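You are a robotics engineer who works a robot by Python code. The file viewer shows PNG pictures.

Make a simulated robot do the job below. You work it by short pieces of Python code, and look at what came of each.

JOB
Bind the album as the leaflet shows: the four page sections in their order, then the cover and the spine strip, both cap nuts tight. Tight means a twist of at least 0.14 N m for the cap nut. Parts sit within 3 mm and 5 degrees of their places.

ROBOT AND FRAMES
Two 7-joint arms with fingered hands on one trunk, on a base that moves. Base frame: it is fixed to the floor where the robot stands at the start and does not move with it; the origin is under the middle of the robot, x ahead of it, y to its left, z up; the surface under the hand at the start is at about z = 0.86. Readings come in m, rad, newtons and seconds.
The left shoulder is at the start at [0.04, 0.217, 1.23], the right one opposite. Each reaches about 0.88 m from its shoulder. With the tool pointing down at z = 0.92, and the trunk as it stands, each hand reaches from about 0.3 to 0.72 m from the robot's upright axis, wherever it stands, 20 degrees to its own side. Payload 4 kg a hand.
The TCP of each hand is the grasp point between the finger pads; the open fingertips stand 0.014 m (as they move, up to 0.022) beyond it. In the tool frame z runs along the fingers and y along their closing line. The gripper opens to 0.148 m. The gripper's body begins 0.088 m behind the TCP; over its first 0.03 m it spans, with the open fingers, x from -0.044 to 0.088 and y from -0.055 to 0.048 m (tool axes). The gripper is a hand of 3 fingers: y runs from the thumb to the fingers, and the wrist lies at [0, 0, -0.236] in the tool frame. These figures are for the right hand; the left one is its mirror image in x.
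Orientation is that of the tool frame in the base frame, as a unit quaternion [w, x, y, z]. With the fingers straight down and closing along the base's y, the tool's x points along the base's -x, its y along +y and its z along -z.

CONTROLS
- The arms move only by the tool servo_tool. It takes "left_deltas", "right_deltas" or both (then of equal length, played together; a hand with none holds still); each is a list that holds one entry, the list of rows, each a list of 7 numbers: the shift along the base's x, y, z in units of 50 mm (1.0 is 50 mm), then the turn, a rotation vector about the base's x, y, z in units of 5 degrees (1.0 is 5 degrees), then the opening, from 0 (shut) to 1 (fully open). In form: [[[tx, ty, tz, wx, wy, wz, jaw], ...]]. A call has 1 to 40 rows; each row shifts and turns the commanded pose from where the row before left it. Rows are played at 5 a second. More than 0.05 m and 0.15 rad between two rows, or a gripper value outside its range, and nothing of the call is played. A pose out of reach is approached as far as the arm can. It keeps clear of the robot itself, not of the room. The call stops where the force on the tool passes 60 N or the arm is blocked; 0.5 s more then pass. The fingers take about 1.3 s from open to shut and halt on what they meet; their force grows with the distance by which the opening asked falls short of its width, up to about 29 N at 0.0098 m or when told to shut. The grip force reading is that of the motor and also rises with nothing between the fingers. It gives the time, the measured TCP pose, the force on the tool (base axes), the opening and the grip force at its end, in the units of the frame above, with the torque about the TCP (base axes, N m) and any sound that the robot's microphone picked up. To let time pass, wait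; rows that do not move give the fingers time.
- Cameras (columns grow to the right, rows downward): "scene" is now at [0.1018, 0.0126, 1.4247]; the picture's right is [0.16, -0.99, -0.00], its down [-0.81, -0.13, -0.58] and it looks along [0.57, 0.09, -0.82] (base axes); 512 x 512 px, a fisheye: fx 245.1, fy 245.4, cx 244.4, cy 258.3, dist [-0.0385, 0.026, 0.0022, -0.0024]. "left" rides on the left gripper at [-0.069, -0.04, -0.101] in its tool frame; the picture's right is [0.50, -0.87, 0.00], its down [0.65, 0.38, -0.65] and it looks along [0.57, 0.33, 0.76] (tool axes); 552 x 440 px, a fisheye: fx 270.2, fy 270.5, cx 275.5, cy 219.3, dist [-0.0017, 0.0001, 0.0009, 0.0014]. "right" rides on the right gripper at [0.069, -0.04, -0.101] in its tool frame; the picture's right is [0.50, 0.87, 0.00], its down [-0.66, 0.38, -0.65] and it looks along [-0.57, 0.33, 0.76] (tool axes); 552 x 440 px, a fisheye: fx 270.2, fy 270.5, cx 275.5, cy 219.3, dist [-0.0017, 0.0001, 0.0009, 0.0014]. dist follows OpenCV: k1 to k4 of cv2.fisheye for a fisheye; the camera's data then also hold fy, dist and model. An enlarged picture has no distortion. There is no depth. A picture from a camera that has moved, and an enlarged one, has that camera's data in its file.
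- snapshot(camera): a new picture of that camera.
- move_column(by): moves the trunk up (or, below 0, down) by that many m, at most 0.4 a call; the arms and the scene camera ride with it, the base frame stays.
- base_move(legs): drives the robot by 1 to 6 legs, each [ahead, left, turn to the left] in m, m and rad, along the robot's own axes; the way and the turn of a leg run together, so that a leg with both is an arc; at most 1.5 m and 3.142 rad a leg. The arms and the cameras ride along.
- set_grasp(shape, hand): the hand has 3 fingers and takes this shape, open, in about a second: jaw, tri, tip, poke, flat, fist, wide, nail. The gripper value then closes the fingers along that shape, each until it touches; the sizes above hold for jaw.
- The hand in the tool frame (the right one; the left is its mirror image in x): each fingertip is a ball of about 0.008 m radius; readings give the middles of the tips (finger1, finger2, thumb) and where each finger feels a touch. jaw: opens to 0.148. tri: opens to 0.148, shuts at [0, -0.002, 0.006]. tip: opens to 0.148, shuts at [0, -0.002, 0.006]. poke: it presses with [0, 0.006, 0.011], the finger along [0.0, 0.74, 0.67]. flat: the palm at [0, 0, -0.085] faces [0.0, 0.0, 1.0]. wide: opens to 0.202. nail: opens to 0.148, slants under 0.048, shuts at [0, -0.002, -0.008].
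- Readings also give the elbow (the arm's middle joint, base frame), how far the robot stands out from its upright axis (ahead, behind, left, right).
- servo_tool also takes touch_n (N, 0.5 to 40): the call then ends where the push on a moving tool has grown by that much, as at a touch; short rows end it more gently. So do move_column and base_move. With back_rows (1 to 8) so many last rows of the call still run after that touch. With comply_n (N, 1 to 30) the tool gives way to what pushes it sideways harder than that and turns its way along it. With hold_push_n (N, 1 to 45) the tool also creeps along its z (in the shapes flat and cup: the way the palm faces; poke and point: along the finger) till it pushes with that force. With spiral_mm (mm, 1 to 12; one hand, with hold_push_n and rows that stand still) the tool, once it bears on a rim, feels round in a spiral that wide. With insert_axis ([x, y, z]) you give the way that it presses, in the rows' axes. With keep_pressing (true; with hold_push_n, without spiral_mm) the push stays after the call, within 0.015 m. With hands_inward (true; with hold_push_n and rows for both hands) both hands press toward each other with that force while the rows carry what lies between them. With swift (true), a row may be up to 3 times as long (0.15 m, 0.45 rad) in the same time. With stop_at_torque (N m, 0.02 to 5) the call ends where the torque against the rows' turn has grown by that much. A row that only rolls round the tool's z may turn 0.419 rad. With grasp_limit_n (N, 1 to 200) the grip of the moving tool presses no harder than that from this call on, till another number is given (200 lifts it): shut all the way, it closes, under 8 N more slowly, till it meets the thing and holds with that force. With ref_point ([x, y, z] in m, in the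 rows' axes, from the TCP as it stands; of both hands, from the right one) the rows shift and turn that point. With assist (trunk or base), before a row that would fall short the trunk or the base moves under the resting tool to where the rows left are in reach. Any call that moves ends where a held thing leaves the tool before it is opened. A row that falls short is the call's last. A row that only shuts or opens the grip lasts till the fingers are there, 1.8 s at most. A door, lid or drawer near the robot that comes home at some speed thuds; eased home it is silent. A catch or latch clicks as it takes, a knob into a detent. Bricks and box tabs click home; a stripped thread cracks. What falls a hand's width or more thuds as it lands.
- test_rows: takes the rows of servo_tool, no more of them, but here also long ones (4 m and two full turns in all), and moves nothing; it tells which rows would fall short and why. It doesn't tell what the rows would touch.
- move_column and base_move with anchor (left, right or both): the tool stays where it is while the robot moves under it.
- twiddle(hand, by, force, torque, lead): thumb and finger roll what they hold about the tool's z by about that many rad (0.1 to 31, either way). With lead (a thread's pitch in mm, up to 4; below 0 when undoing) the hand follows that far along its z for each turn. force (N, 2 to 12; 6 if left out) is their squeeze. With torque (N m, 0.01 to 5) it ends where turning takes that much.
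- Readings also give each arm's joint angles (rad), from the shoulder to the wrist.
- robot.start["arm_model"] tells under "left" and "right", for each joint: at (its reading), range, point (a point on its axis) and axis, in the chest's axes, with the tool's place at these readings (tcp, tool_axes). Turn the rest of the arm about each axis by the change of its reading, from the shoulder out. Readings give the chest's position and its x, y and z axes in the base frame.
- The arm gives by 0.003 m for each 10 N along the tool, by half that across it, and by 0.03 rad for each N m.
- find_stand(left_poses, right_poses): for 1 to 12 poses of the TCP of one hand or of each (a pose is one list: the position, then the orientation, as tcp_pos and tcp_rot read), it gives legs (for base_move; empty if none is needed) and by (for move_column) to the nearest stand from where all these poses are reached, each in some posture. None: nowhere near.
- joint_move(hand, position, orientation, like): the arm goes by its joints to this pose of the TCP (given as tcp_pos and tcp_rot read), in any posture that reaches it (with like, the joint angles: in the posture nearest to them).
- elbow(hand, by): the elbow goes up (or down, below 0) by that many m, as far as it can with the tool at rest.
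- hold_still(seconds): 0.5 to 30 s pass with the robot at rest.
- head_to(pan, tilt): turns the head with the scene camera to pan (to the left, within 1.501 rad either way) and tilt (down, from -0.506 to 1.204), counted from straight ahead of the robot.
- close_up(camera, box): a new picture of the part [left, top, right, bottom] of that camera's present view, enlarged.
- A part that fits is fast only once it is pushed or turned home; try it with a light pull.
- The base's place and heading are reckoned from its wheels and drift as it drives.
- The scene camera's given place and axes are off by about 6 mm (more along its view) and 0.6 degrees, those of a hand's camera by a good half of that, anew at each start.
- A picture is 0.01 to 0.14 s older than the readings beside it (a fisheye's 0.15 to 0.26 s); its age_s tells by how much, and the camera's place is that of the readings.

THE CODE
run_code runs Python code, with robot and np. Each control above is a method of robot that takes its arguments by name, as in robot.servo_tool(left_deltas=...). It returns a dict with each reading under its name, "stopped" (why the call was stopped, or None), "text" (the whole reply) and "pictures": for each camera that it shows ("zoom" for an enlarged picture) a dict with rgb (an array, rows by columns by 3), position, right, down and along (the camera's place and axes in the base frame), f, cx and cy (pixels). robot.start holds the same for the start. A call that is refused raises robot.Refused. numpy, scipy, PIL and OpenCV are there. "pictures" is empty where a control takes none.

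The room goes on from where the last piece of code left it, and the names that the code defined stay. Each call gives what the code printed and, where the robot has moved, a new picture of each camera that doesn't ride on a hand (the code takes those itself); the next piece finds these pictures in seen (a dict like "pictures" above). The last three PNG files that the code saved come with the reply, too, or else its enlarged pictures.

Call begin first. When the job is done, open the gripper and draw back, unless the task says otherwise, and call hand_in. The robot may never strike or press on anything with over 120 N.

Request:
begin()

```text
The code runs in /workdir/runs/start0.
time_s: 0.0
left_tcp_pos: [0.518, 0.261, 1.1915]
left_tcp_rot: [0.0, 0.0, 1.0, 0.0]
left_force: [0.3, 0.0, 0.3]
left_wrist_torque: [0.02, 0.03, -0.01]
left_width: 0.1478
left_finger_force: 0.0
left_shape: jaw
left_fingertips: [[-0.0712, 0.0418, 0.0063], [0.071, 0.0406, 0.0055], [0.0002, -0.0822, 0.0058]]
left_joint angles: [2.168, 0.696, -1.901, 1.501, -1.824, 2.056, -1.511]
left_elbow: [0.2918, 0.4307, 1.389]
right_tcp_pos: [0.4328, -0.1302, 1.1497]
right_tcp_rot: [-0.001, 0.0, 1.0, 0.0]
right_force: [-0.4, 0.3, -0.6]
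right_wrist_torque: [0.05, 0.0, 0.02]
right_width: 0.1479
right_finger_force: 0.1
right_shape: jaw
right_fingertips: [[0.0711, 0.0409, 0.0066], [-0.0705, 0.0404, 0.0058], [0.0001, -0.0821, 0.0057]]
right_joint angles: [1.778, 0.565, -1.319, 1.908, -2.145, 2.34, 2.108]
right_elbow: [0.3568, -0.389, 1.3039]
trunk travel left (down, up): [-0.4, 0.106]
robot x, y, heading: [0.0038, -0.0011, -0.001]
stands out: [0.613, 0.276, 0.507, 0.455]
chest position: [0.005, 0.0003, 1.2298]
chest axes: [[1.0, 0.0, -0.0047], [0.0, 1.0, -0.0004], [0.0047, 0.0004, 1.0]]
head pan, tilt: [0.157, 0.949]
at 0 s; pictures: scene
```

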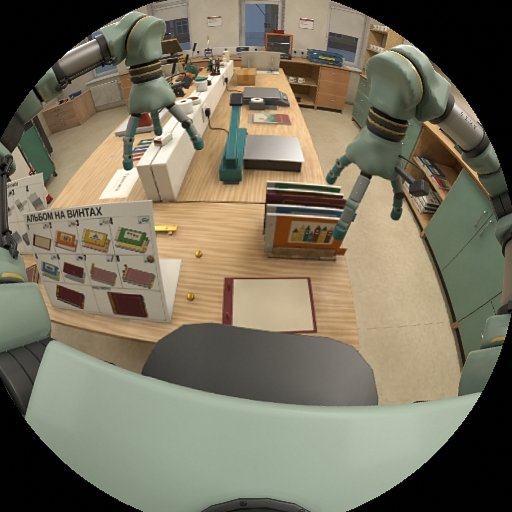

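```python
from PIL import Image
import cv2, os, json
print(robot.start.keys())
def save(p,name,scale=1):
    im=Image.fromarray(p['rgb'] if isinstance(p,dict) else p)
    if scale!=1: im=im.resize((int(im.width*scale),int(im.height*scale)),Image.LANCZOS)
    im.save(name)
r=robot.close_up(camera='scene',box=[15,185,185,335]); print(r['text']); save(r['pictures']['zoom'],'a.png')
r=robot.close_up(camera='scene',box=[250,165,360,275]); save(r['pictures']['zoom'],'b.png')
r=robot.close_up(camera='scene',box=[150,205,330,345]); save(r['pictures']['zoom'],'c.png')
print({k:v for k,v in r['pictures']['zoom'].items() if k!='rgb'}, r['pictures']['zoom']['rgb'].shape)
```

```text
dict_keys(['stopped', 'text', 'time_s', 'left_tcp_pos', 'left_tcp_rot', 'left_force', 'left_wrist_torque', 'left_width', 'left_finger_force', 'left_shape', 'left_fingertips', 'left_joint angles', 'left_elbow', 'right_tcp_pos', 'right_tcp_rot', 'right_force', 'right_wrist_torque', 'right_width', 'right_finger_force', 'right_shape', 'right_fingertips', 'right_joint angles', 'right_elbow', 'trunk travel left (down, up)', 'robot x, y, heading', 'stands out', 'chest position', 'chest axes', 'head pan, tilt', 'pictures', 'arm_model'])
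1.70 times; it has an f, cx and cy of its own
{'position': array([0.1018, 0.0126, 1.4247]), 'right': array([ 1.572e-01, -9.876e-01, -3.000e-04]), 'down': array([-0.8056, -0.1281, -0.5785]), 'along': array([ 0.5712,  0.0912, -0.8157]), 'f': 629.1, 'cx': 269.6, 'cy': 205.7, 'age_s': 0.16} (512, 512, 3)
at 0 s; pictures: a.png, b.png, c.png
```

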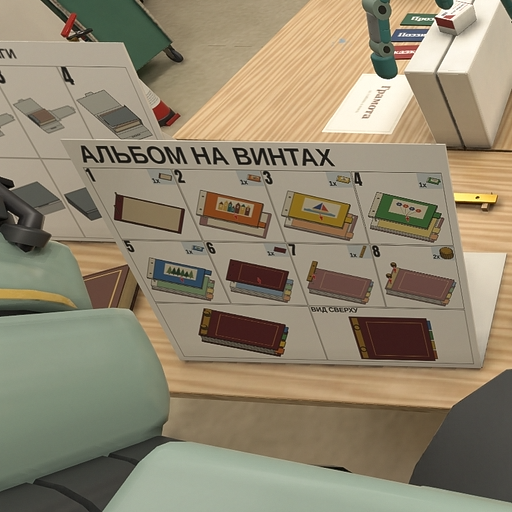

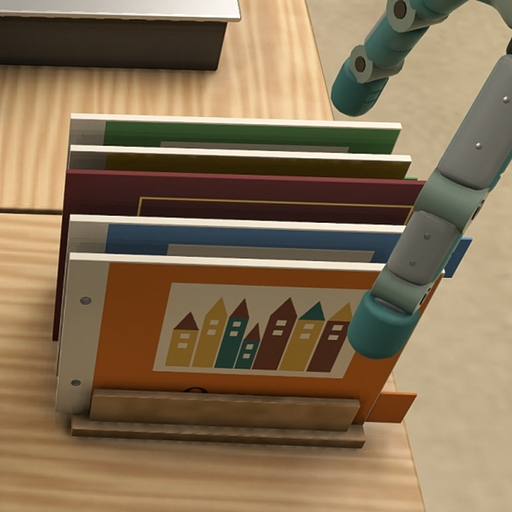

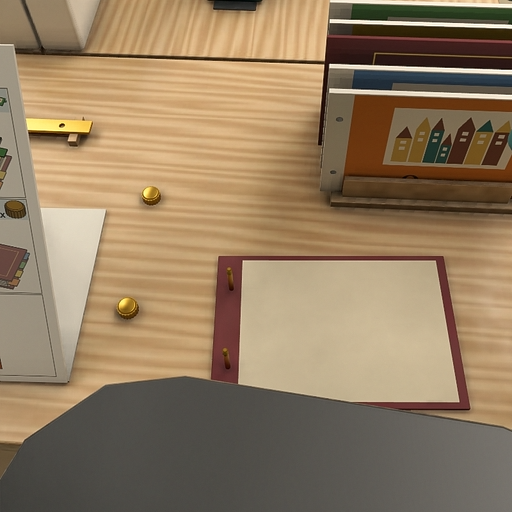

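```python
r=robot.close_up(camera='scene',box=[25,205,100,280]); save(r['pictures']['zoom'],'a.png',2); print(r['text'])
r=robot.close_up(camera='scene',box=[85,205,165,285]); save(r['pictures']['zoom'],'b.png',2)
r=robot.close_up(camera='scene',box=[50,235,165,330]); save(r['pictures']['zoom'],'c.png',2)
```

```text
3.29 times; it has an f, cx and cy of its own
at 0 s; pictures: a.png, b.png, c.png
```

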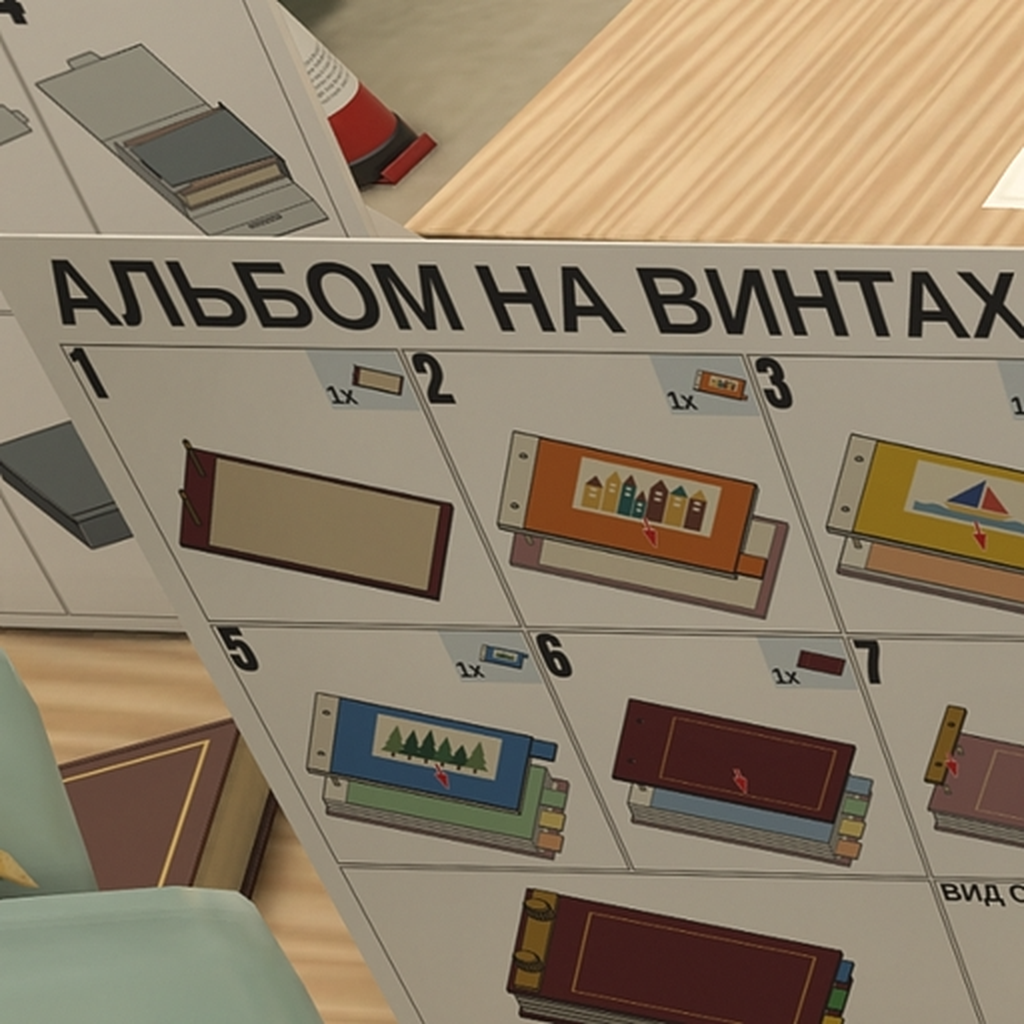

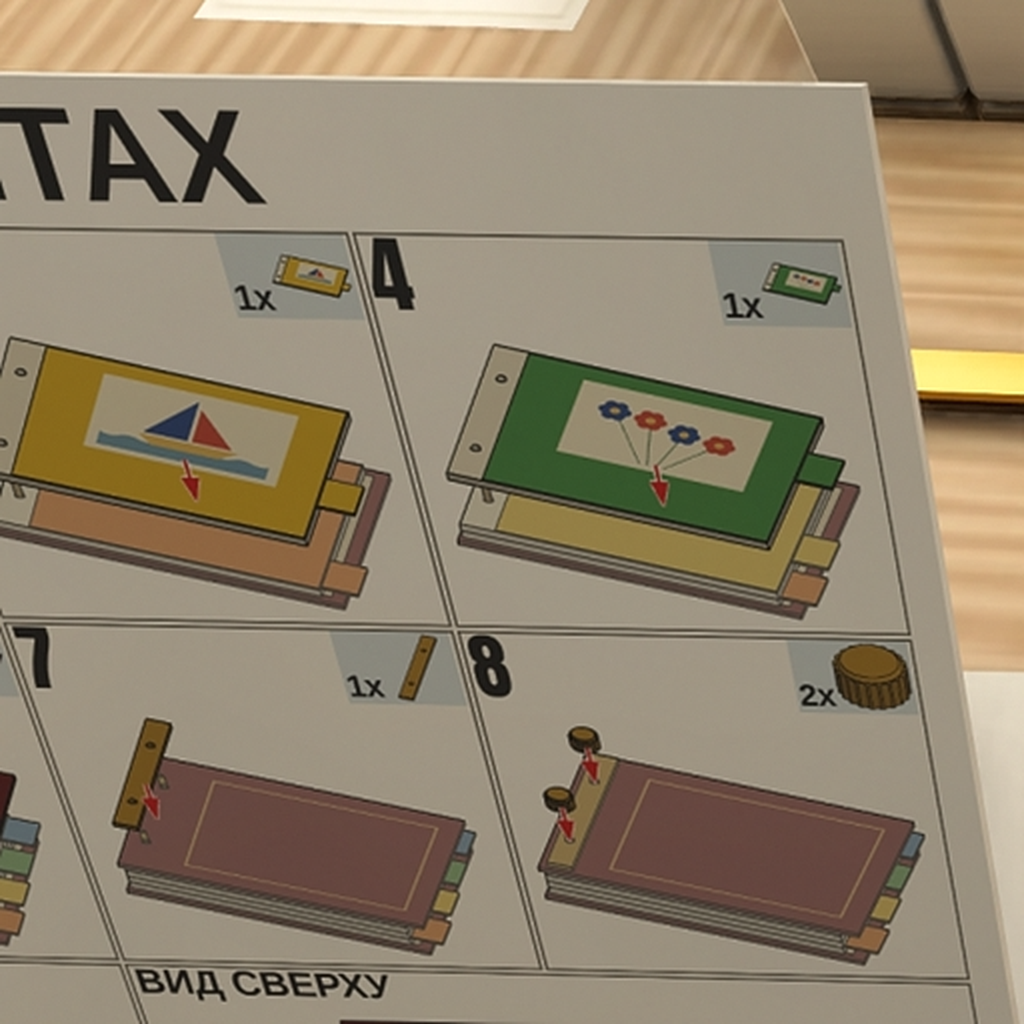

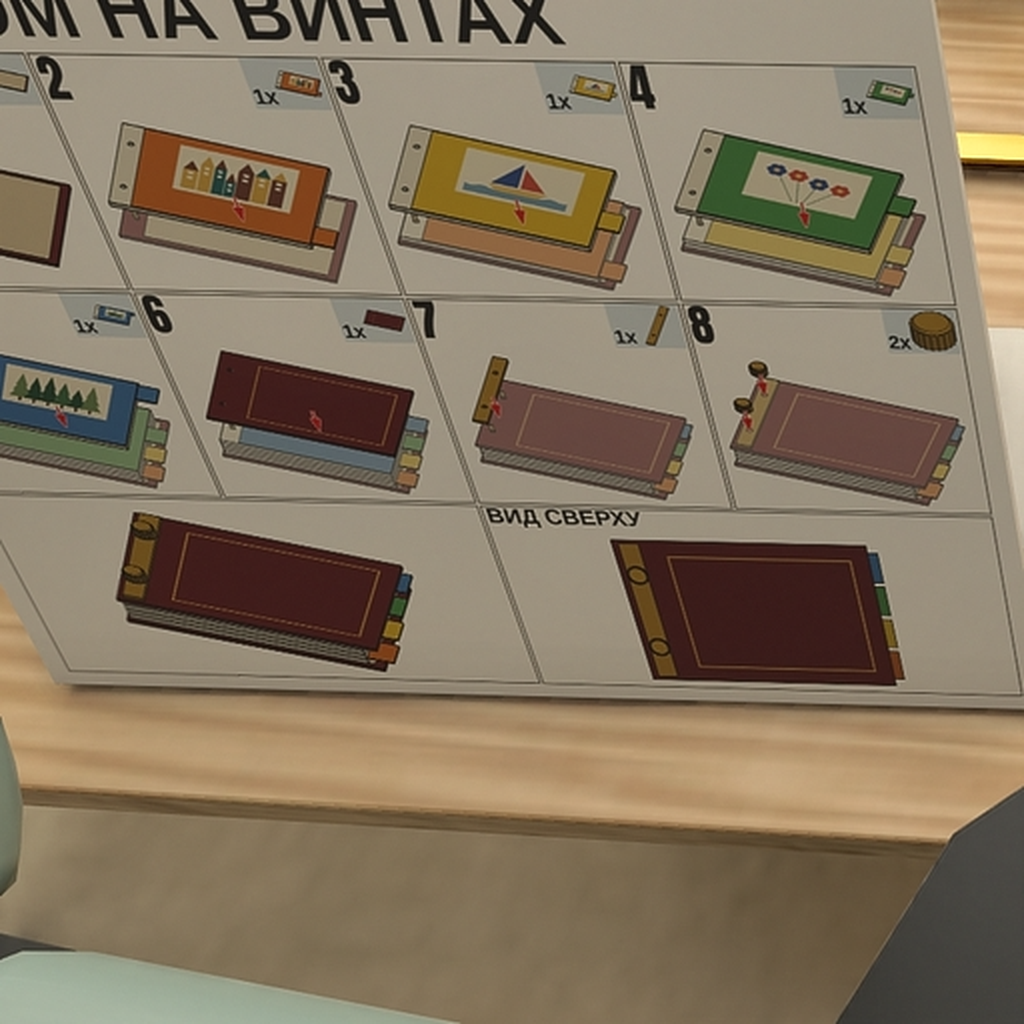

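```python
from scipy.spatial.transform import Rotation as Rot
def snap(c):
    r=robot.snapshot(camera=c); return r['pictures'][c]
def zoom(c,box):
    r=robot.close_up(camera=c,box=[int(b) for b in box]); return r['pictures']['zoom']
def ray(p,u,v):
    f=p['f']; fy=p.get('fy',f)
    x=(u-p['cx'])/f; y=(v-p['cy'])/fy
    if p.get('dist') is not None and p.get('model','').lower().startswith('fish'):
        k=p['dist']; td=np.hypot(x,y); t=td
        for i in range(20):
            g=t*(1+k[0]*t**2+k[1]*t**4+k[2]*t**6+k[3]*t**8)-td
            dg=1+3*k[0]*t**2+5*k[1]*t**4+7*k[2]*t**6+9*k[3]*t**8
            t-=g/dg
        s=np.sin(t)/max(td,1e-9)
        d=np.array([x*s,y*s,np.cos(t)])
    else:
        d=np.array([x,y,1.]); d/=np.linalg.norm(d)
    return np.array(p['position']), d[0]*np.array(p['right'])+d[1]*np.array(p['down'])+d[2]*np.array(p['along'])
def proj(p,X):
    X=np.array(X,float)-np.array(p['position'])
    c=np.array([X@np.array(p['right']),X@np.array(p['down']),X@np.array(p['along'])])
    f=p['f']; fy=p.get('fy',f)
    if p.get('dist') is not None and p.get('model','').lower().startswith('fish'):
        k=p['dist']; r=np.hypot(c[0],c[1]); t=np.arctan2(r,c[2])
        td=t*(1+k[0]*t**2+k[1]*t**4+k[2]*t**6+k[3]*t**8)
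        return np.array([p['cx']+f*td*c[0]/r,p['cy']+fy*td*c[1]/r])
    return np.array([p['cx']+f*c[0]/c[2],p['cy']+fy*c[1]/c[2]])
def onz(p,u,v,z):
    o,d=ray(p,u,v); return o+d*(z-o[2])/d[2]
def tri(obs):
    A=np.zeros((3,3));b=np.zeros(3)
    rs=[ray(*o) for o in obs]
    for o,d in rs:
        M=np.eye(3)-np.outer(d,d);A+=M;b+=M@o
    X=np.linalg.solve(A,b)
    return X,[float(np.linalg.norm(np.cross(X-o,d))) for o,d in rs]
np.set_printoptions(precision=4,suppress=True)
L=snap('left');R_=snap('right');S=snap('scene')
print({k:v for k,v in L.items() if k!='rgb'})
print({k:v for k,v in R_.items() if k!='rgb'})
print({k:v for k,v in S.items() if k!='rgb'})
save(L,'a.png',2);save(R_,'b.png',2);save(S,'c.png',2)
print(json.dumps(robot.start['arm_model'],default=lambda x: np.array(x).tolist()))
```

```text
{'position': array([0.5869, 0.2223, 1.2914]), 'right': array([-0.4989, -0.8666,  0.003 ]), 'down': array([-0.6544,  0.379 ,  0.6544]), 'along': array([-0.5683,  0.3245, -0.7562]), 'f': 270.2, 'cx': 275.5, 'cy': 219.3, 'fy': 270.5, 'dist': array([-0.0017,  0.0001,  0.0009,  0.0014]), 'model': 'fisheye', 'age_s': 0.221}
{'position': array([ 0.3651, -0.1695,  1.2505]), 'right': array([-0.5007,  0.8657,  0.0022]), 'down': array([0.6552, 0.3773, 0.6545]), 'along': array([ 0.5657,  0.3291, -0.7562]), 'f': 270.2, 'cx': 275.5, 'cy': 219.3, 'fy': 270.5, 'dist': array([-0.0017,  0.0001,  0.0009,  0.0014]), 'model': 'fisheye', 'age_s': 0.236}
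{'position': array([0.1018, 0.0126, 1.4247]), 'right': array([ 0.1572, -0.9876, -0.0003]), 'down': array([-0.8056, -0.1281, -0.5785]), 'along': array([ 0.5712,  0.0912, -0.8157]), 'f': 245.1, 'cx': 244.4, 'cy': 258.3, 'fy': 245.4, 'dist': array([-0.0385,  0.026 ,  0.0022, -0.0024]), 'model': 'fisheye', 'age_s': 0.16}
{"left": {"at": [2.16752, 0.69708, -1.90119, 1.50168, -1.82457, 2.05617, -1.51163], "range": [[-1.15192, 2.96706], [-0.40143, 2.56563], [-2.56563, 2.56563], [0.03491, 2.51327], [-2.86234, 2.86234], [-2.86234, 2.86234], [-3.00197, 3.00197]], "point": [[0.0343, 0.1459, 0.0011], [0.0343, 0.216, 0.0011], [0.1036, 0.2864, 0.0486], [0.2858, 0.4286, 0.1619], [0.3679, 0.389, 0.1841], [0.5051, 0.2607, 0.2041], [0.5055, 0.2608, 0.1491]], "axis": [[0.0, -1.0, -0.0004], [-0.5658, -0.0004, 0.8246], [-0.6322, -0.6418, -0.4341], [0.3634, 0.2492, -0.8977], [-0.7263, 0.6792, -0.1055], [0.0467, 0.8642, 0.501], [-0.0086, -0.0005, 1.0]], "slides": [false, false, false, false, false, false, false], "tcp": [0.5071, 0.2608, -0.0316], "tool_axes": [[-1.0, -0.0002, -0.0086], [-0.0002, 1.0, 0.0005], [0.0086, 0.0005, -1.0]]}, "right": {"at": [1.77884, 0.56479, -1.31895, 1.90747, -2.14588, 2.34101, 2.10906], "range": [[-1.15192, 2.96706], [-0.40143, 2.56563], [-2.56563, 2.56563], [0.03491, 2.51327], [-2.86234, 2.86234], [-2.86234, 2.86234], [-3.00197, 3.00197]], "point": [[0.0343, -0.1469, 0.0009], [0.0343, -0.2171, 0.0009], [0.1248, -0.2757, 0.0204], [0.3495, -0.388, 0.0765], [0.3913, -0.3107, 0.1095], [0.4207, -0.1315, 0.1614], [0.4211, -0.1314, 0.1064]], "axis": [[0.0, -1.0, -0.0004], [0.211, 0.0004, -0.9775], [0.8257, -0.5353, 0.178], [-0.3347, -0.2109, 0.9184], [0.1557, 0.9489, 0.2746], [-0.4398, 0.7446, -0.5021], [0.0072, 0.0016, -1.0]], "slides": [false, false, false, false, false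, false, false], "tcp": [0.4224, -0.1311, -0.0743], "tool_axes": [[-1.0, 0.0007, -0.0072], [0.0007, 1.0, 0.0016], [0.0072, 0.0016, -1.0]]}}
at 0 s; pictures: a.png, b.png, c.png
```

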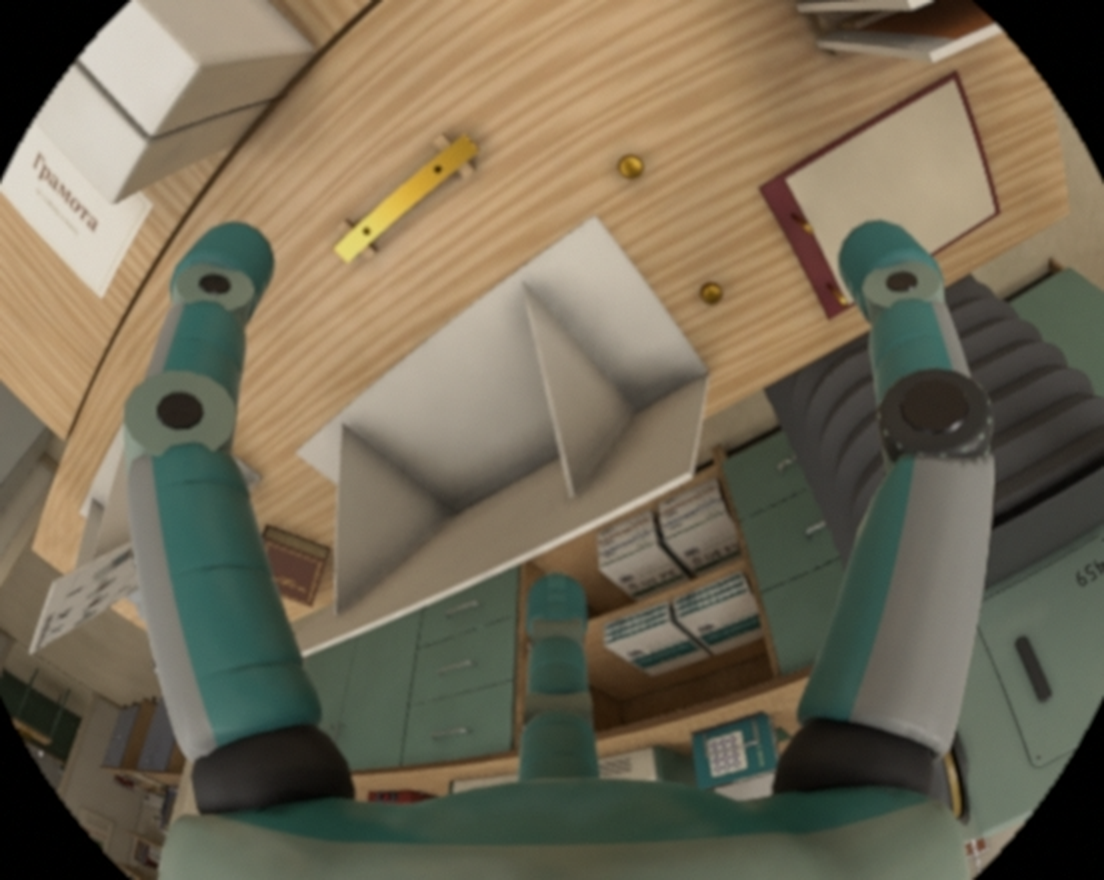

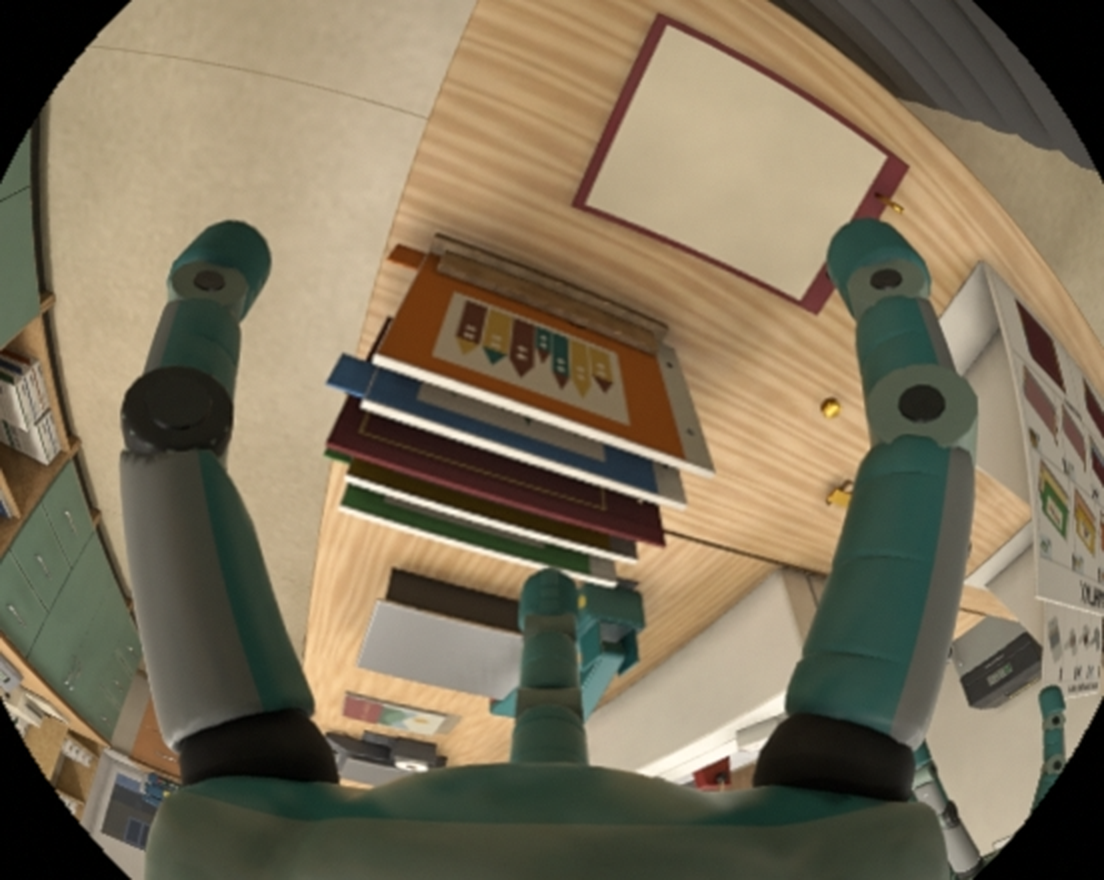

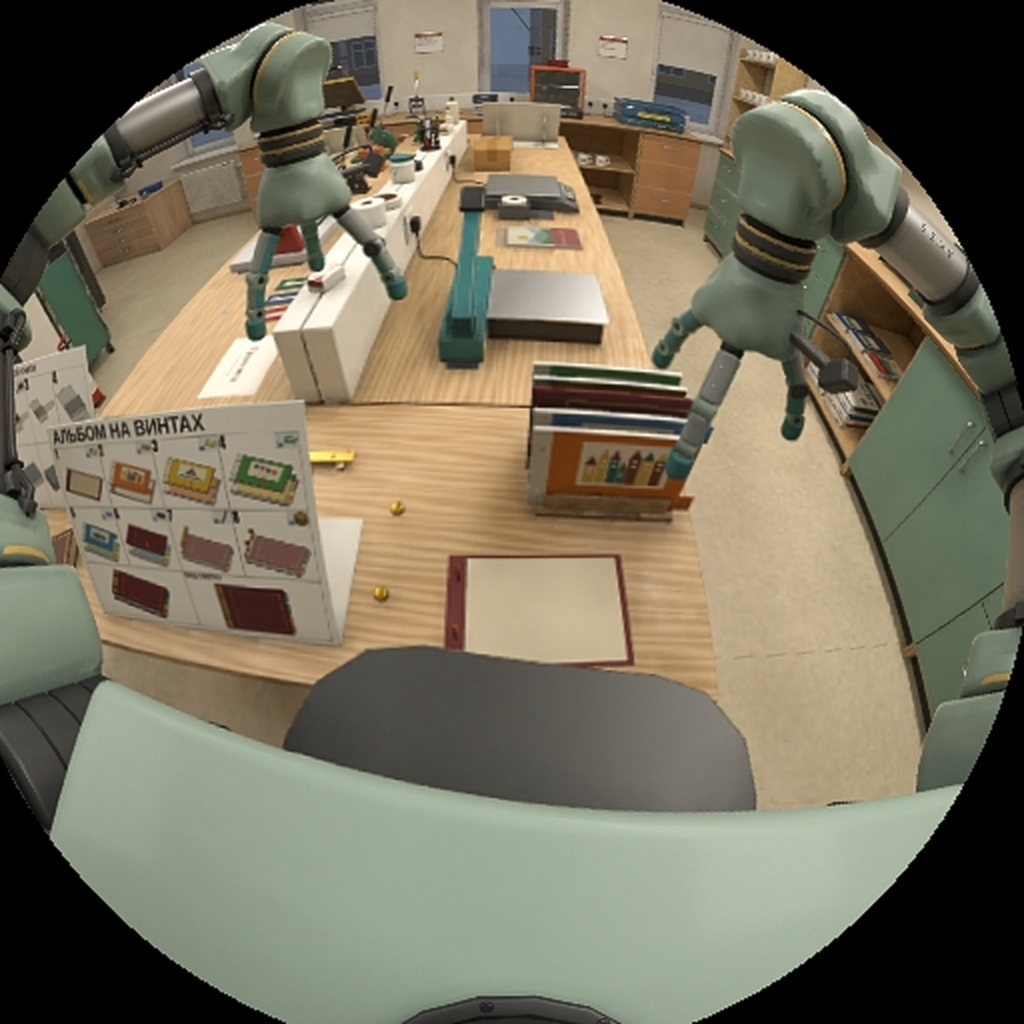

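```python
def h(p,u,v): return (p,(u+.5)/2-.5,(v+.5)/2-.5)
pts={'bc_far_left':[h(R_,815,314),h(S,448,556),h(L,760,188)],
'bc_far_right':[h(R_,573,205),h(S,620,554),h(L,957,72)],
'bc_near_right':[h(R_,660,14),h(S,634,664),h(L,1000,212)],
'bc_near_left':[h(R_,908,165),h(L,829,319)],
'nut_far':[h(R_,830,408),h(S,397,508),h(L,631,166)],
'nut_near':[h(S,380,593),h(L,711,292)],
'orange_top_left':[h(R_,714,470),h(S,532,427)],
'green_top_left':[h(R_,614,584),h(S,533,364)],
'green_top_right':[h(R_,341,508),h(S,681,373)],
'leaf_top_right':[h(S,304,401),h(L,694,474)],
'leaf_base_far_right':[h(S,363,519),h(L,596,216)],
'leaf_base_near_right':[h(S,343,642),h(L,708,372)],
}
for k,o in pts.items():
    X,e=tri(o); print(k,X,np.array(e))
for n,(u,v) in dict(s1=(470,136),s2=(480,151),s3=(334,247),s4=(346,263),h1=(438,169),h2=(366,231)).items():
    print(n,onz(*h(L,u,v),0.872))
for n,(u,v) in dict(e1=(690,530),e2=(718,690),e3=(104,645),e4=(310,684),e5=(420,403)).items():
    print(n,onz(*h(S,u,v),0.86))
z=zoom('right',[150,100,370,320]); save(z,'a.png',2)
z=zoom('left',[150,40,290,180]); save(z,'b.png',2)
z=zoom('scene',[250,160,370,280]); save(z,'c.png',2)
```

```text
bc_far_left [0.4183 0.1208 0.8687] [0.001  0.0028 0.0023]
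bc_far_right [ 0.4535 -0.1033  0.8707] [0.003  0.0066 0.0042]
bc_near_right [ 0.3027 -0.1273  0.869 ] [0.0033 0.0053 0.0025]
bc_near_left [0.2656 0.0982 0.8661] [0.0002 0.0002]
nut_far [0.481  0.2091 0.8724] [0.0018 0.0038 0.003 ]
nut_near [0.3493 0.1959 0.8714] [0.0021 0.0021]
orange_top_left [0.5088 0.0268 1.0277] [0.0039 0.0039]
green_top_left [0.6319 0.0382 1.0294] [0.002 0.002]
green_top_right [ 0.6343 -0.1618  1.0467] [0.0042 0.0042]
leaf_top_right [0.4176 0.2474 1.1291] [0.0012 0.0012]
leaf_base_far_right [0.4572 0.253  0.8716] [0.0026 0.0026]
leaf_base_near_right [0.2732 0.2265 0.8732] [0.0042 0.0042]
s1 [0.5623 0.3055 0.872 ]
s2 [0.548  0.3056 0.872 ]
s3 [0.5506 0.4545 0.872 ]
s4 [0.5327 0.4552 0.872 ]
h1 [0.5537 0.3408 0.872 ]
h2 [0.5451 0.4216 0.872 ]
e1 [ 0.5207 -0.2208  0.86  ]
e2 [ 0.2793 -0.2505  0.86  ]
e3 [0.1695 0.618  0.86  ]
e4 [0.2143 0.2541 0.86  ]
e5 [0.7195 0.2339 0.86  ]
at 0 s; pictures: a.png, b.png, c.png
```

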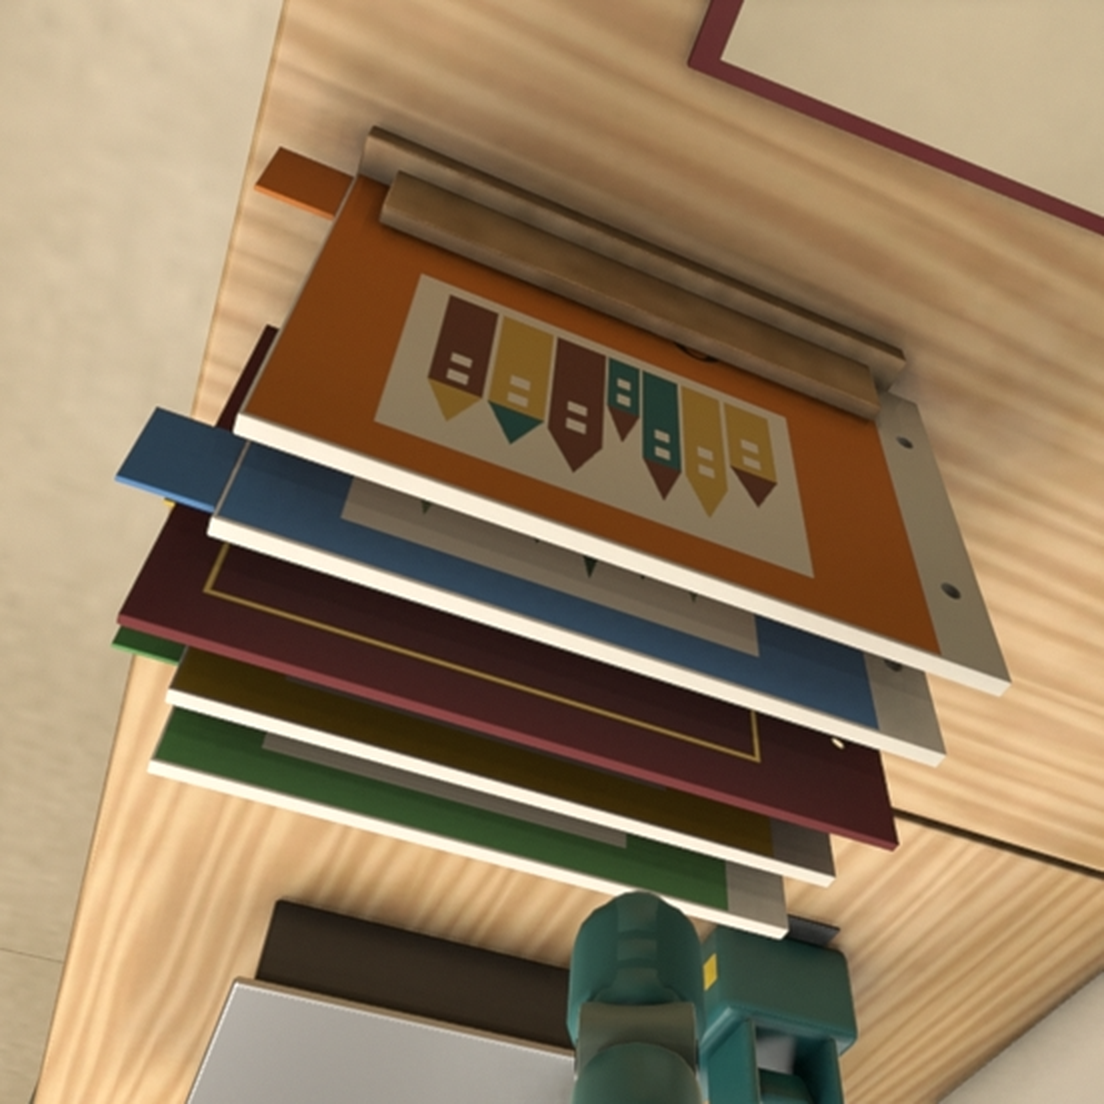

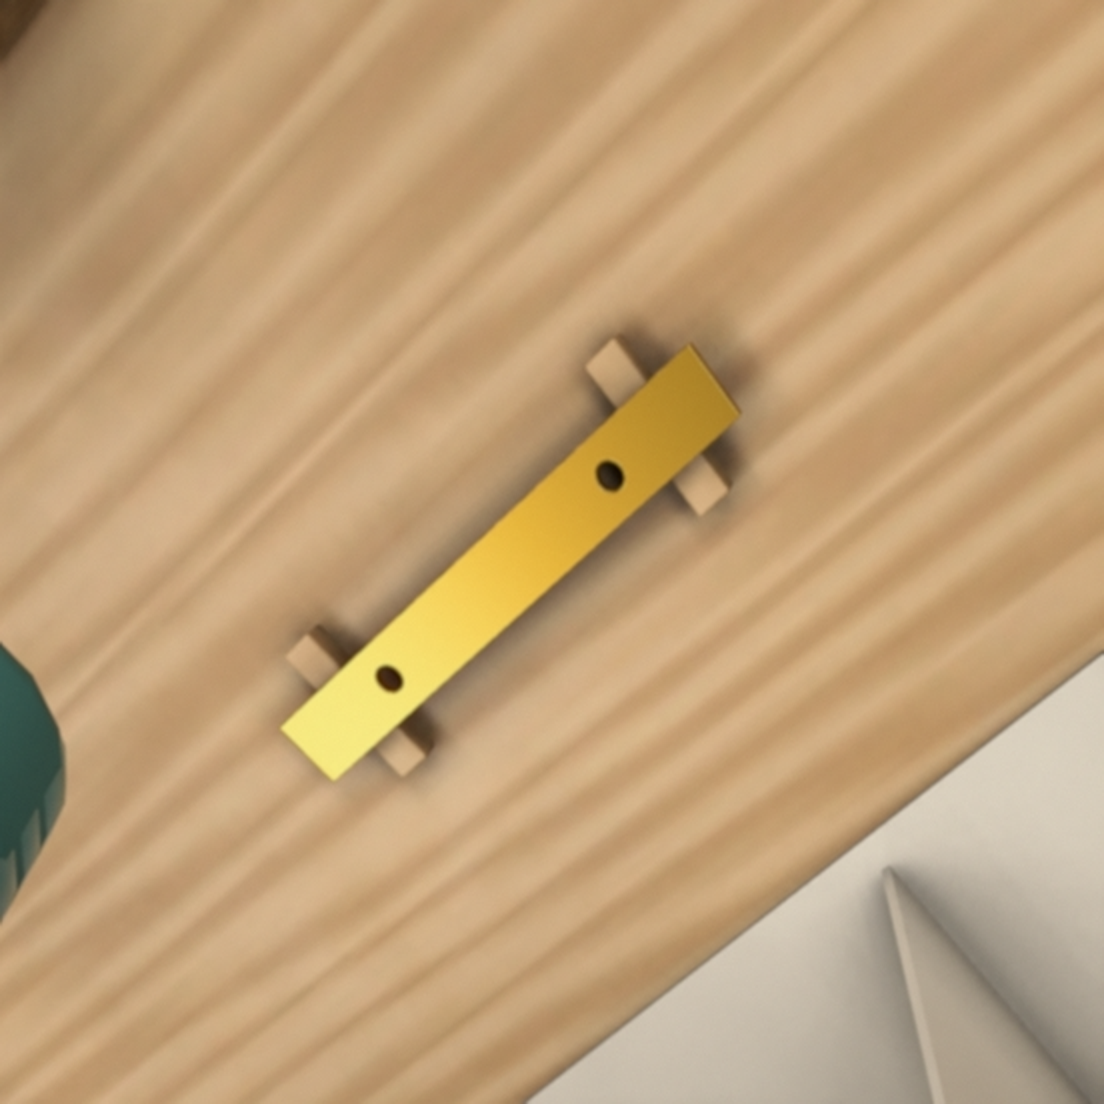

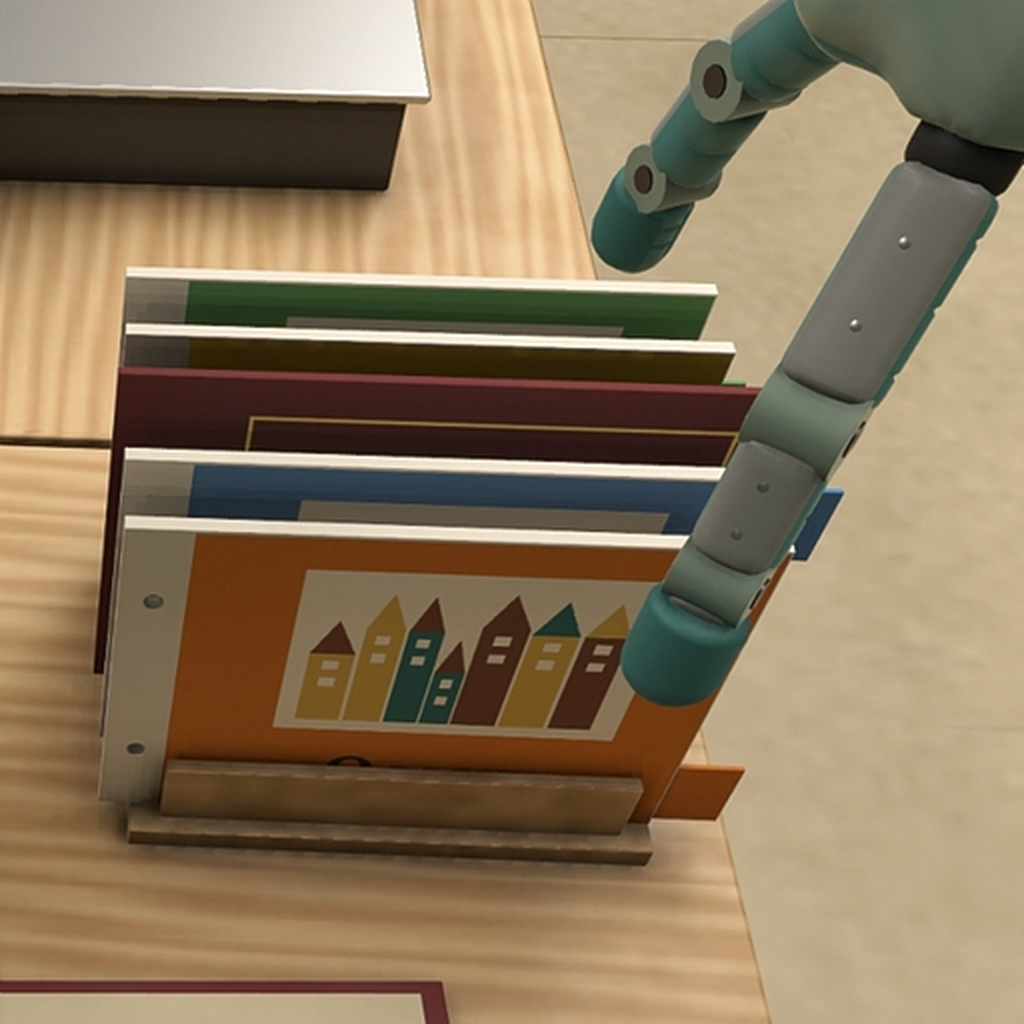

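```python
ST=dict(robot.start)
def upd(r):
    for k,v in r.items():
        if k not in('pictures',): ST[k]=v
    return r
def q2R(q): return Rot.from_quat([q[1],q[2],q[3],q[0]]).as_matrix()
def R2q(M):
    q=Rot.from_matrix(M).as_quat(); return [float(q[3]),float(q[0]),float(q[1]),float(q[2])]
def pose(hd): return np.array(ST[hd+'_tcp_pos'],float), q2R(ST[hd+'_tcp_rot'])
JAW={'left':1.0,'right':1.0}
def mkrows(hd,P,M=None,jaw=None,step=0.03,astep=0.12,P0=None,M0=None,nmin=1):
    p,m=pose(hd)
    if P0 is not None: p=np.array(P0,float)
    if M0 is not None: m=M0
    if P is None: P=p
    if M is None: M=m
    d=np.array(P,float)-p; w=Rot.from_matrix(M@m.T).as_rotvec()
    n=int(max(nmin,np.ceil(np.linalg.norm(d)/step),np.ceil(np.linalg.norm(w)/astep)))
    j=JAW[hd] if jaw is None else jaw
    return [[*(d/n/0.05).tolist(),*(np.degrees(w)/n/5).tolist(),float(j)] for i in range(n)]
def rep(hd,r=None):
    p,m=pose(hd)
    print(hd,'t=%.1f'%ST['time_s'],'p',p,'z',m[:,2],'y',m[:,1],'F',ST[hd+'_force'],'T',ST[hd+'_wrist_torque'],'w',ST[hd+'_width'],'gf',ST[hd+'_finger_force'],'STOP:%s'%r['stopped'] if r and r['stopped'] else '')
    if r is not None:
        for l in r['text'].split('\n'):
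            if any(s in l.lower() for s in('sound','heard','short','thud','click','touch')): print('   ',l)
def play(hd,rows,quiet=False,**kw):
    r=None
    for i in range(0,len(rows),40):
        r=upd(robot.servo_tool(**{hd+'_deltas':[rows[i:i+40]]},**kw))
        JAW[hd]=rows[min(i+39,len(rows)-1)][6]
        if r['stopped']: break
    if not quiet or r['stopped']: rep(hd,r)
    return r
def go(hd,P=None,M=None,jaw=None,step=0.03,astep=0.12,quiet=False,**kw):
    return play(hd,mkrows(hd,P,M,jaw,step,astep),quiet=quiet,**kw)
def rel(hd,d=(0,0,0),w=(0,0,0),jaw=None,step=0.03,astep=0.12,quiet=False,**kw):
    d=np.array(d,float);w=np.array(w,float)  # w in degrees
    n=int(max(1,np.ceil(np.linalg.norm(d)/step),np.ceil(np.radians(np.linalg.norm(w))/astep)))
    j=JAW[hd] if jaw is None else jaw
    return play(hd,[[*(d/n/0.05).tolist(),*(w/n/5).tolist(),float(j)]]*n,quiet=quiet,**kw)
def grip(hd,j,n=1,**kw): return play(hd,[[0,0,0,0,0,0,float(j)]]*n,**kw)
def test(hd,P,M):
    r=robot.test_rows(**{hd+'_deltas':[mkrows(hd,P,M,step=0.045,astep=0.14)]}); print(r['text'])
def frame(z,y):
    z=np.array(z,float);z/=np.linalg.norm(z);y=np.array(y,float);y-=z*(y@z);y/=np.linalg.norm(y)
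    return np.column_stack([np.cross(y,z),y,z])
def zoomat(c,X,half,base=None):
    b=base or snap(c); u,v=proj(b,X); H,W=b['rgb'].shape[:2]
    u=np.clip(u,half,W-half);v=np.clip(v,half,H-half)
    return zoom(c,[round(u-half),round(v-half),round(u+half),round(v+half)])
r=grip('right',0.08); print(r['text']); print(r['pictures'].keys())
save(zoom('scene',[310,90,440,260]),'a.png',2)
save(snap('right'),'b.png',2)
save(zoomat('scene',[0.345,0.1,0.88],28),'c.png',2)
```

```text
right t=3.9 p [ 0.4321 -0.1301  1.1502] z [-0.004  0.    -1.   ] y [0. 1. 0.] F [-0.5, -0.6, 0.1] T [0.01, -0.03, -0.04] w 0.0127 gf 0.1 
time_s: 3.9
left_tcp_pos: [0.5183, 0.2625, 1.1917]
left_tcp_rot: [-0.001, 0.0, 1.0, 0.0]
left_force: [-0.4, 0.8, 0.4]
left_mean force: [-0.01, -0.1, 0.02]
left_wrist_torque: [-0.01, -0.02, 0.01]
left_width: 0.1478
left_finger_force: 0.0
left_shape: jaw
left_fingertips: [[-0.0712, 0.0418, 0.0063], [0.071, 0.0406, 0.0055], [0.0002, -0.0822, 0.0058]]
left_joint angles: [2.168, 0.698, -1.901, 1.503, -1.824, 2.056, -1.511]
left_elbow: [0.2907, 0.4276, 1.3875]
right_tcp_pos: [0.4321, -0.1301, 1.1502]
right_tcp_rot: [-0.002, 0.0, 1.0, 0.0]
right_force: [-0.5, -0.6, 0.1]
right_mean force: [-0.02, 0.01, -0.03]
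right_wrist_torque: [0.01, -0.03, -0.04]
right_width: 0.0127
right_finger_force: 0.1
right_shape: jaw
right_fingertips: [[0.012, 0.0066, 0.0057], [-0.0117, 0.0068, 0.006], [0.0, -0.0139, 0.0052]]
right_joint angles: [1.78, 0.567, -1.318, 1.909, -2.143, 2.342, 2.108]
right_elbow: [0.3535, -0.3886, 1.3057]
right joints allow a turn about the tool's z of: [1.222, -5.236]
trunk travel left (down, up): [-0.4, 0.106]
robot x, y, heading: [0.0038, -0.0011, -0.001]
stands out: [0.612, 0.276, 0.507, 0.456]
chest position: [0.005, 0.0003, 1.2298]
chest axes: [[1.0, 0.0, -0.0046], [0.0, 1.0, -0.0004], [0.0046, 0.0004, 1.0]]
head pan, tilt: [0.157, 0.949]
dict_keys([])
at 4 s; pictures: scene, a.png, b.png, c.png
```

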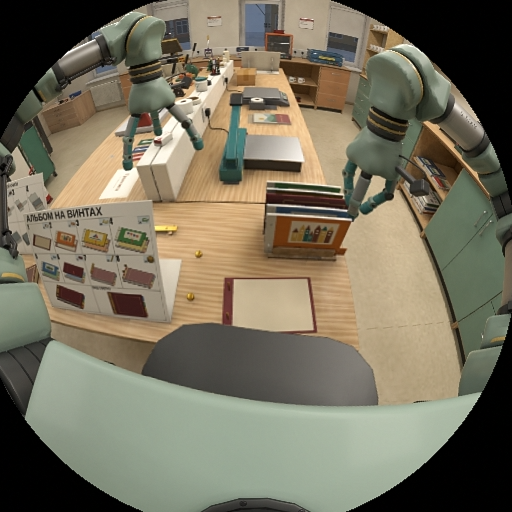

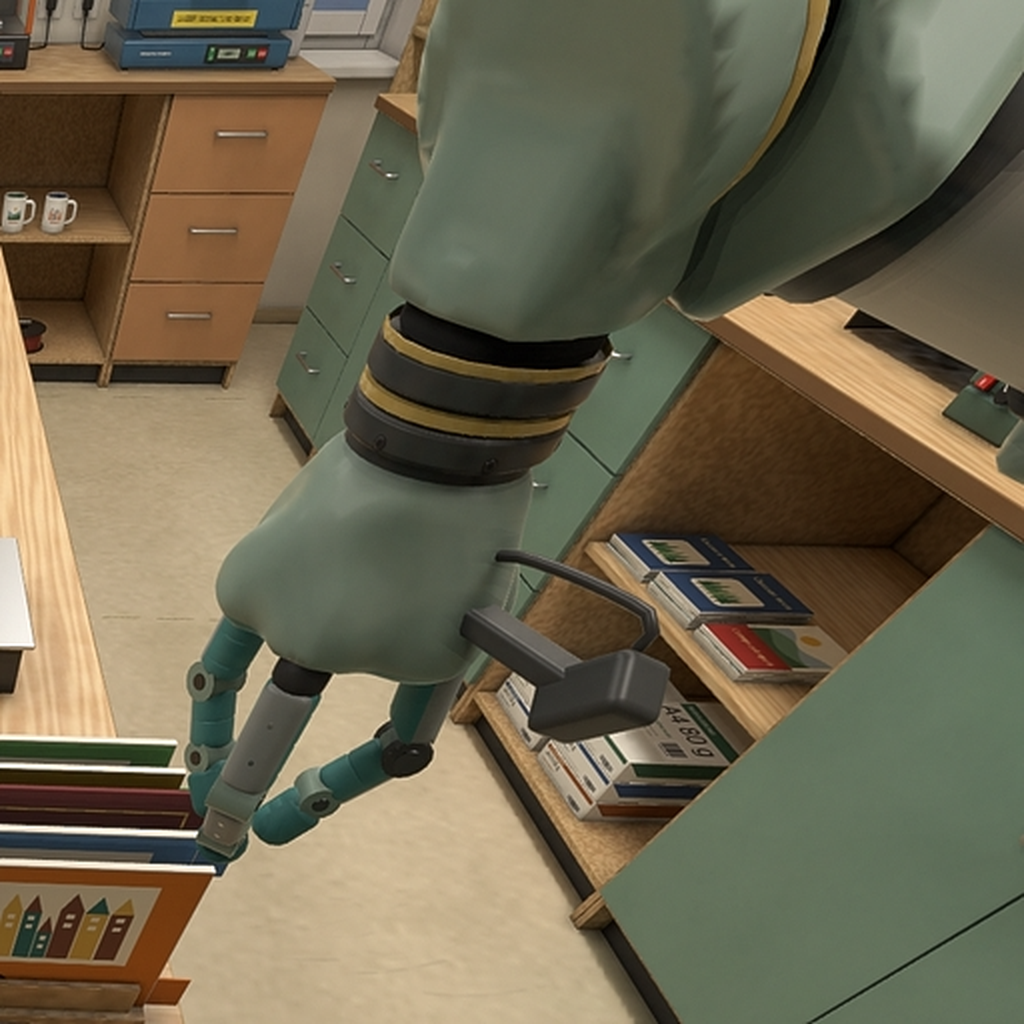

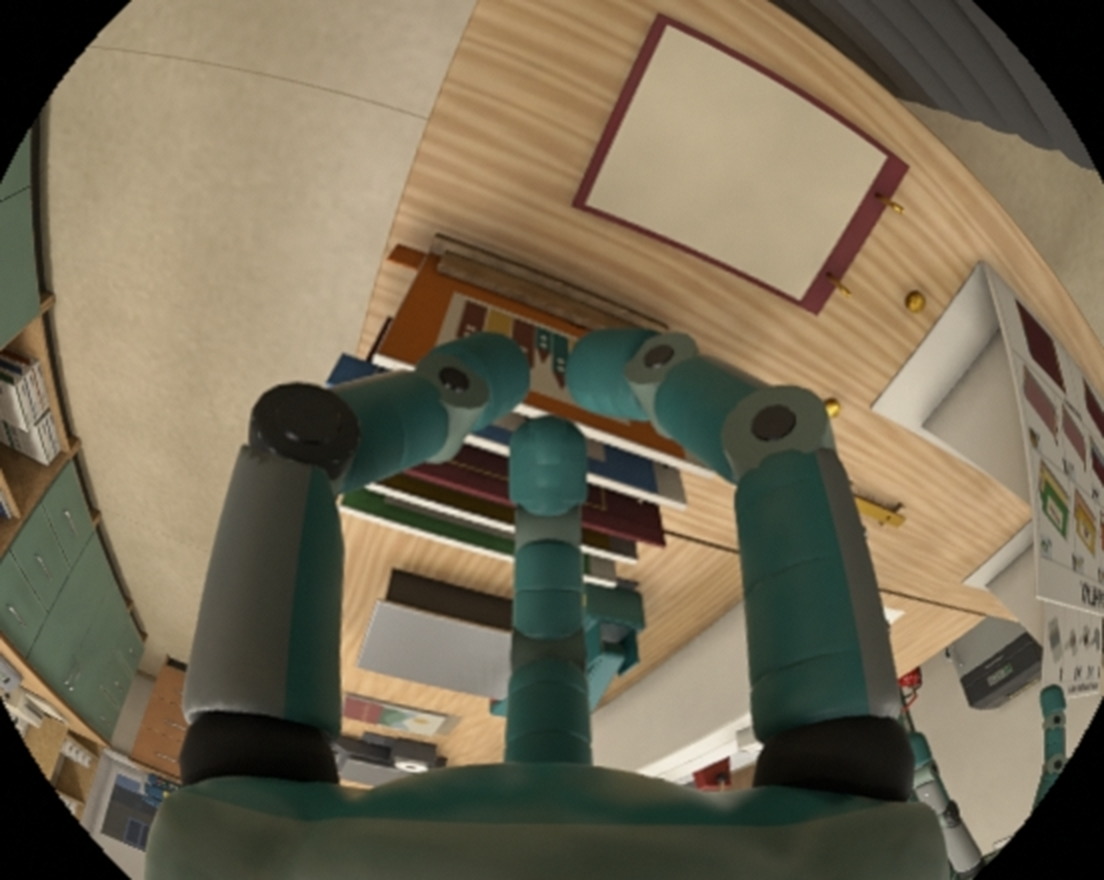

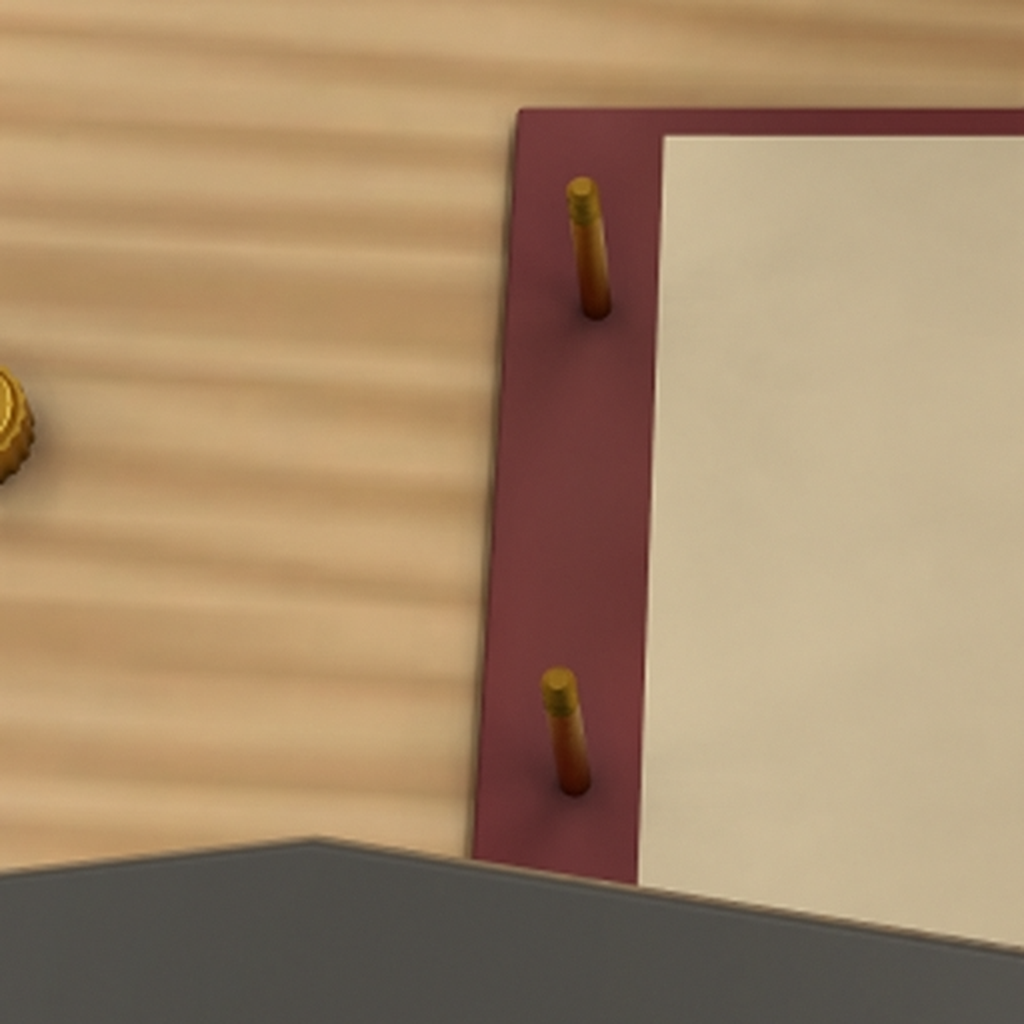

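```python
Mr=frame([0,1,0],[1,0,0])
Mp=frame([-0.155,0.988,-0.15],[0,0,-1])
def testpath(hd,ps):
    p,m=pose(hd); rows=[]
    for P,M in ps:
        rows+=mkrows(hd,P,M,step=0.15,astep=0.4,P0=p,M0=m); p,m=np.array(P),M
    r=robot.test_rows(**{hd+'_deltas':[rows]}); print(len(rows),r['text'])
testpath('right',[([0.48,-0.30,1.12],Mr),([0.5,-0.28,0.97],Mr),([0.5,-0.15,0.97],Mr),([0.62,-0.15,0.97],Mr),([0.62,-0.15,1.15],Mr),([0.38,-0.1,1.1],Mr),([0.37,-0.09,1.0],Mp),([0.37,-0.09,0.91],Mp)])
```

```text
19 right hand would fall short: row 10, 18, 19 (row 10: the arm is stretched; short by 0.009 m and 0.0 rad; another posture of the arm reaches the last pose; with assist the robot looks for a place from which the rows are in reach)
right fingertips at the last pose, as now bent (base frame): [[0.381, -0.084, 0.903], [0.357, -0.088, 0.903], [0.369, -0.083, 0.924]]
at 4 s; pictures: scene
```

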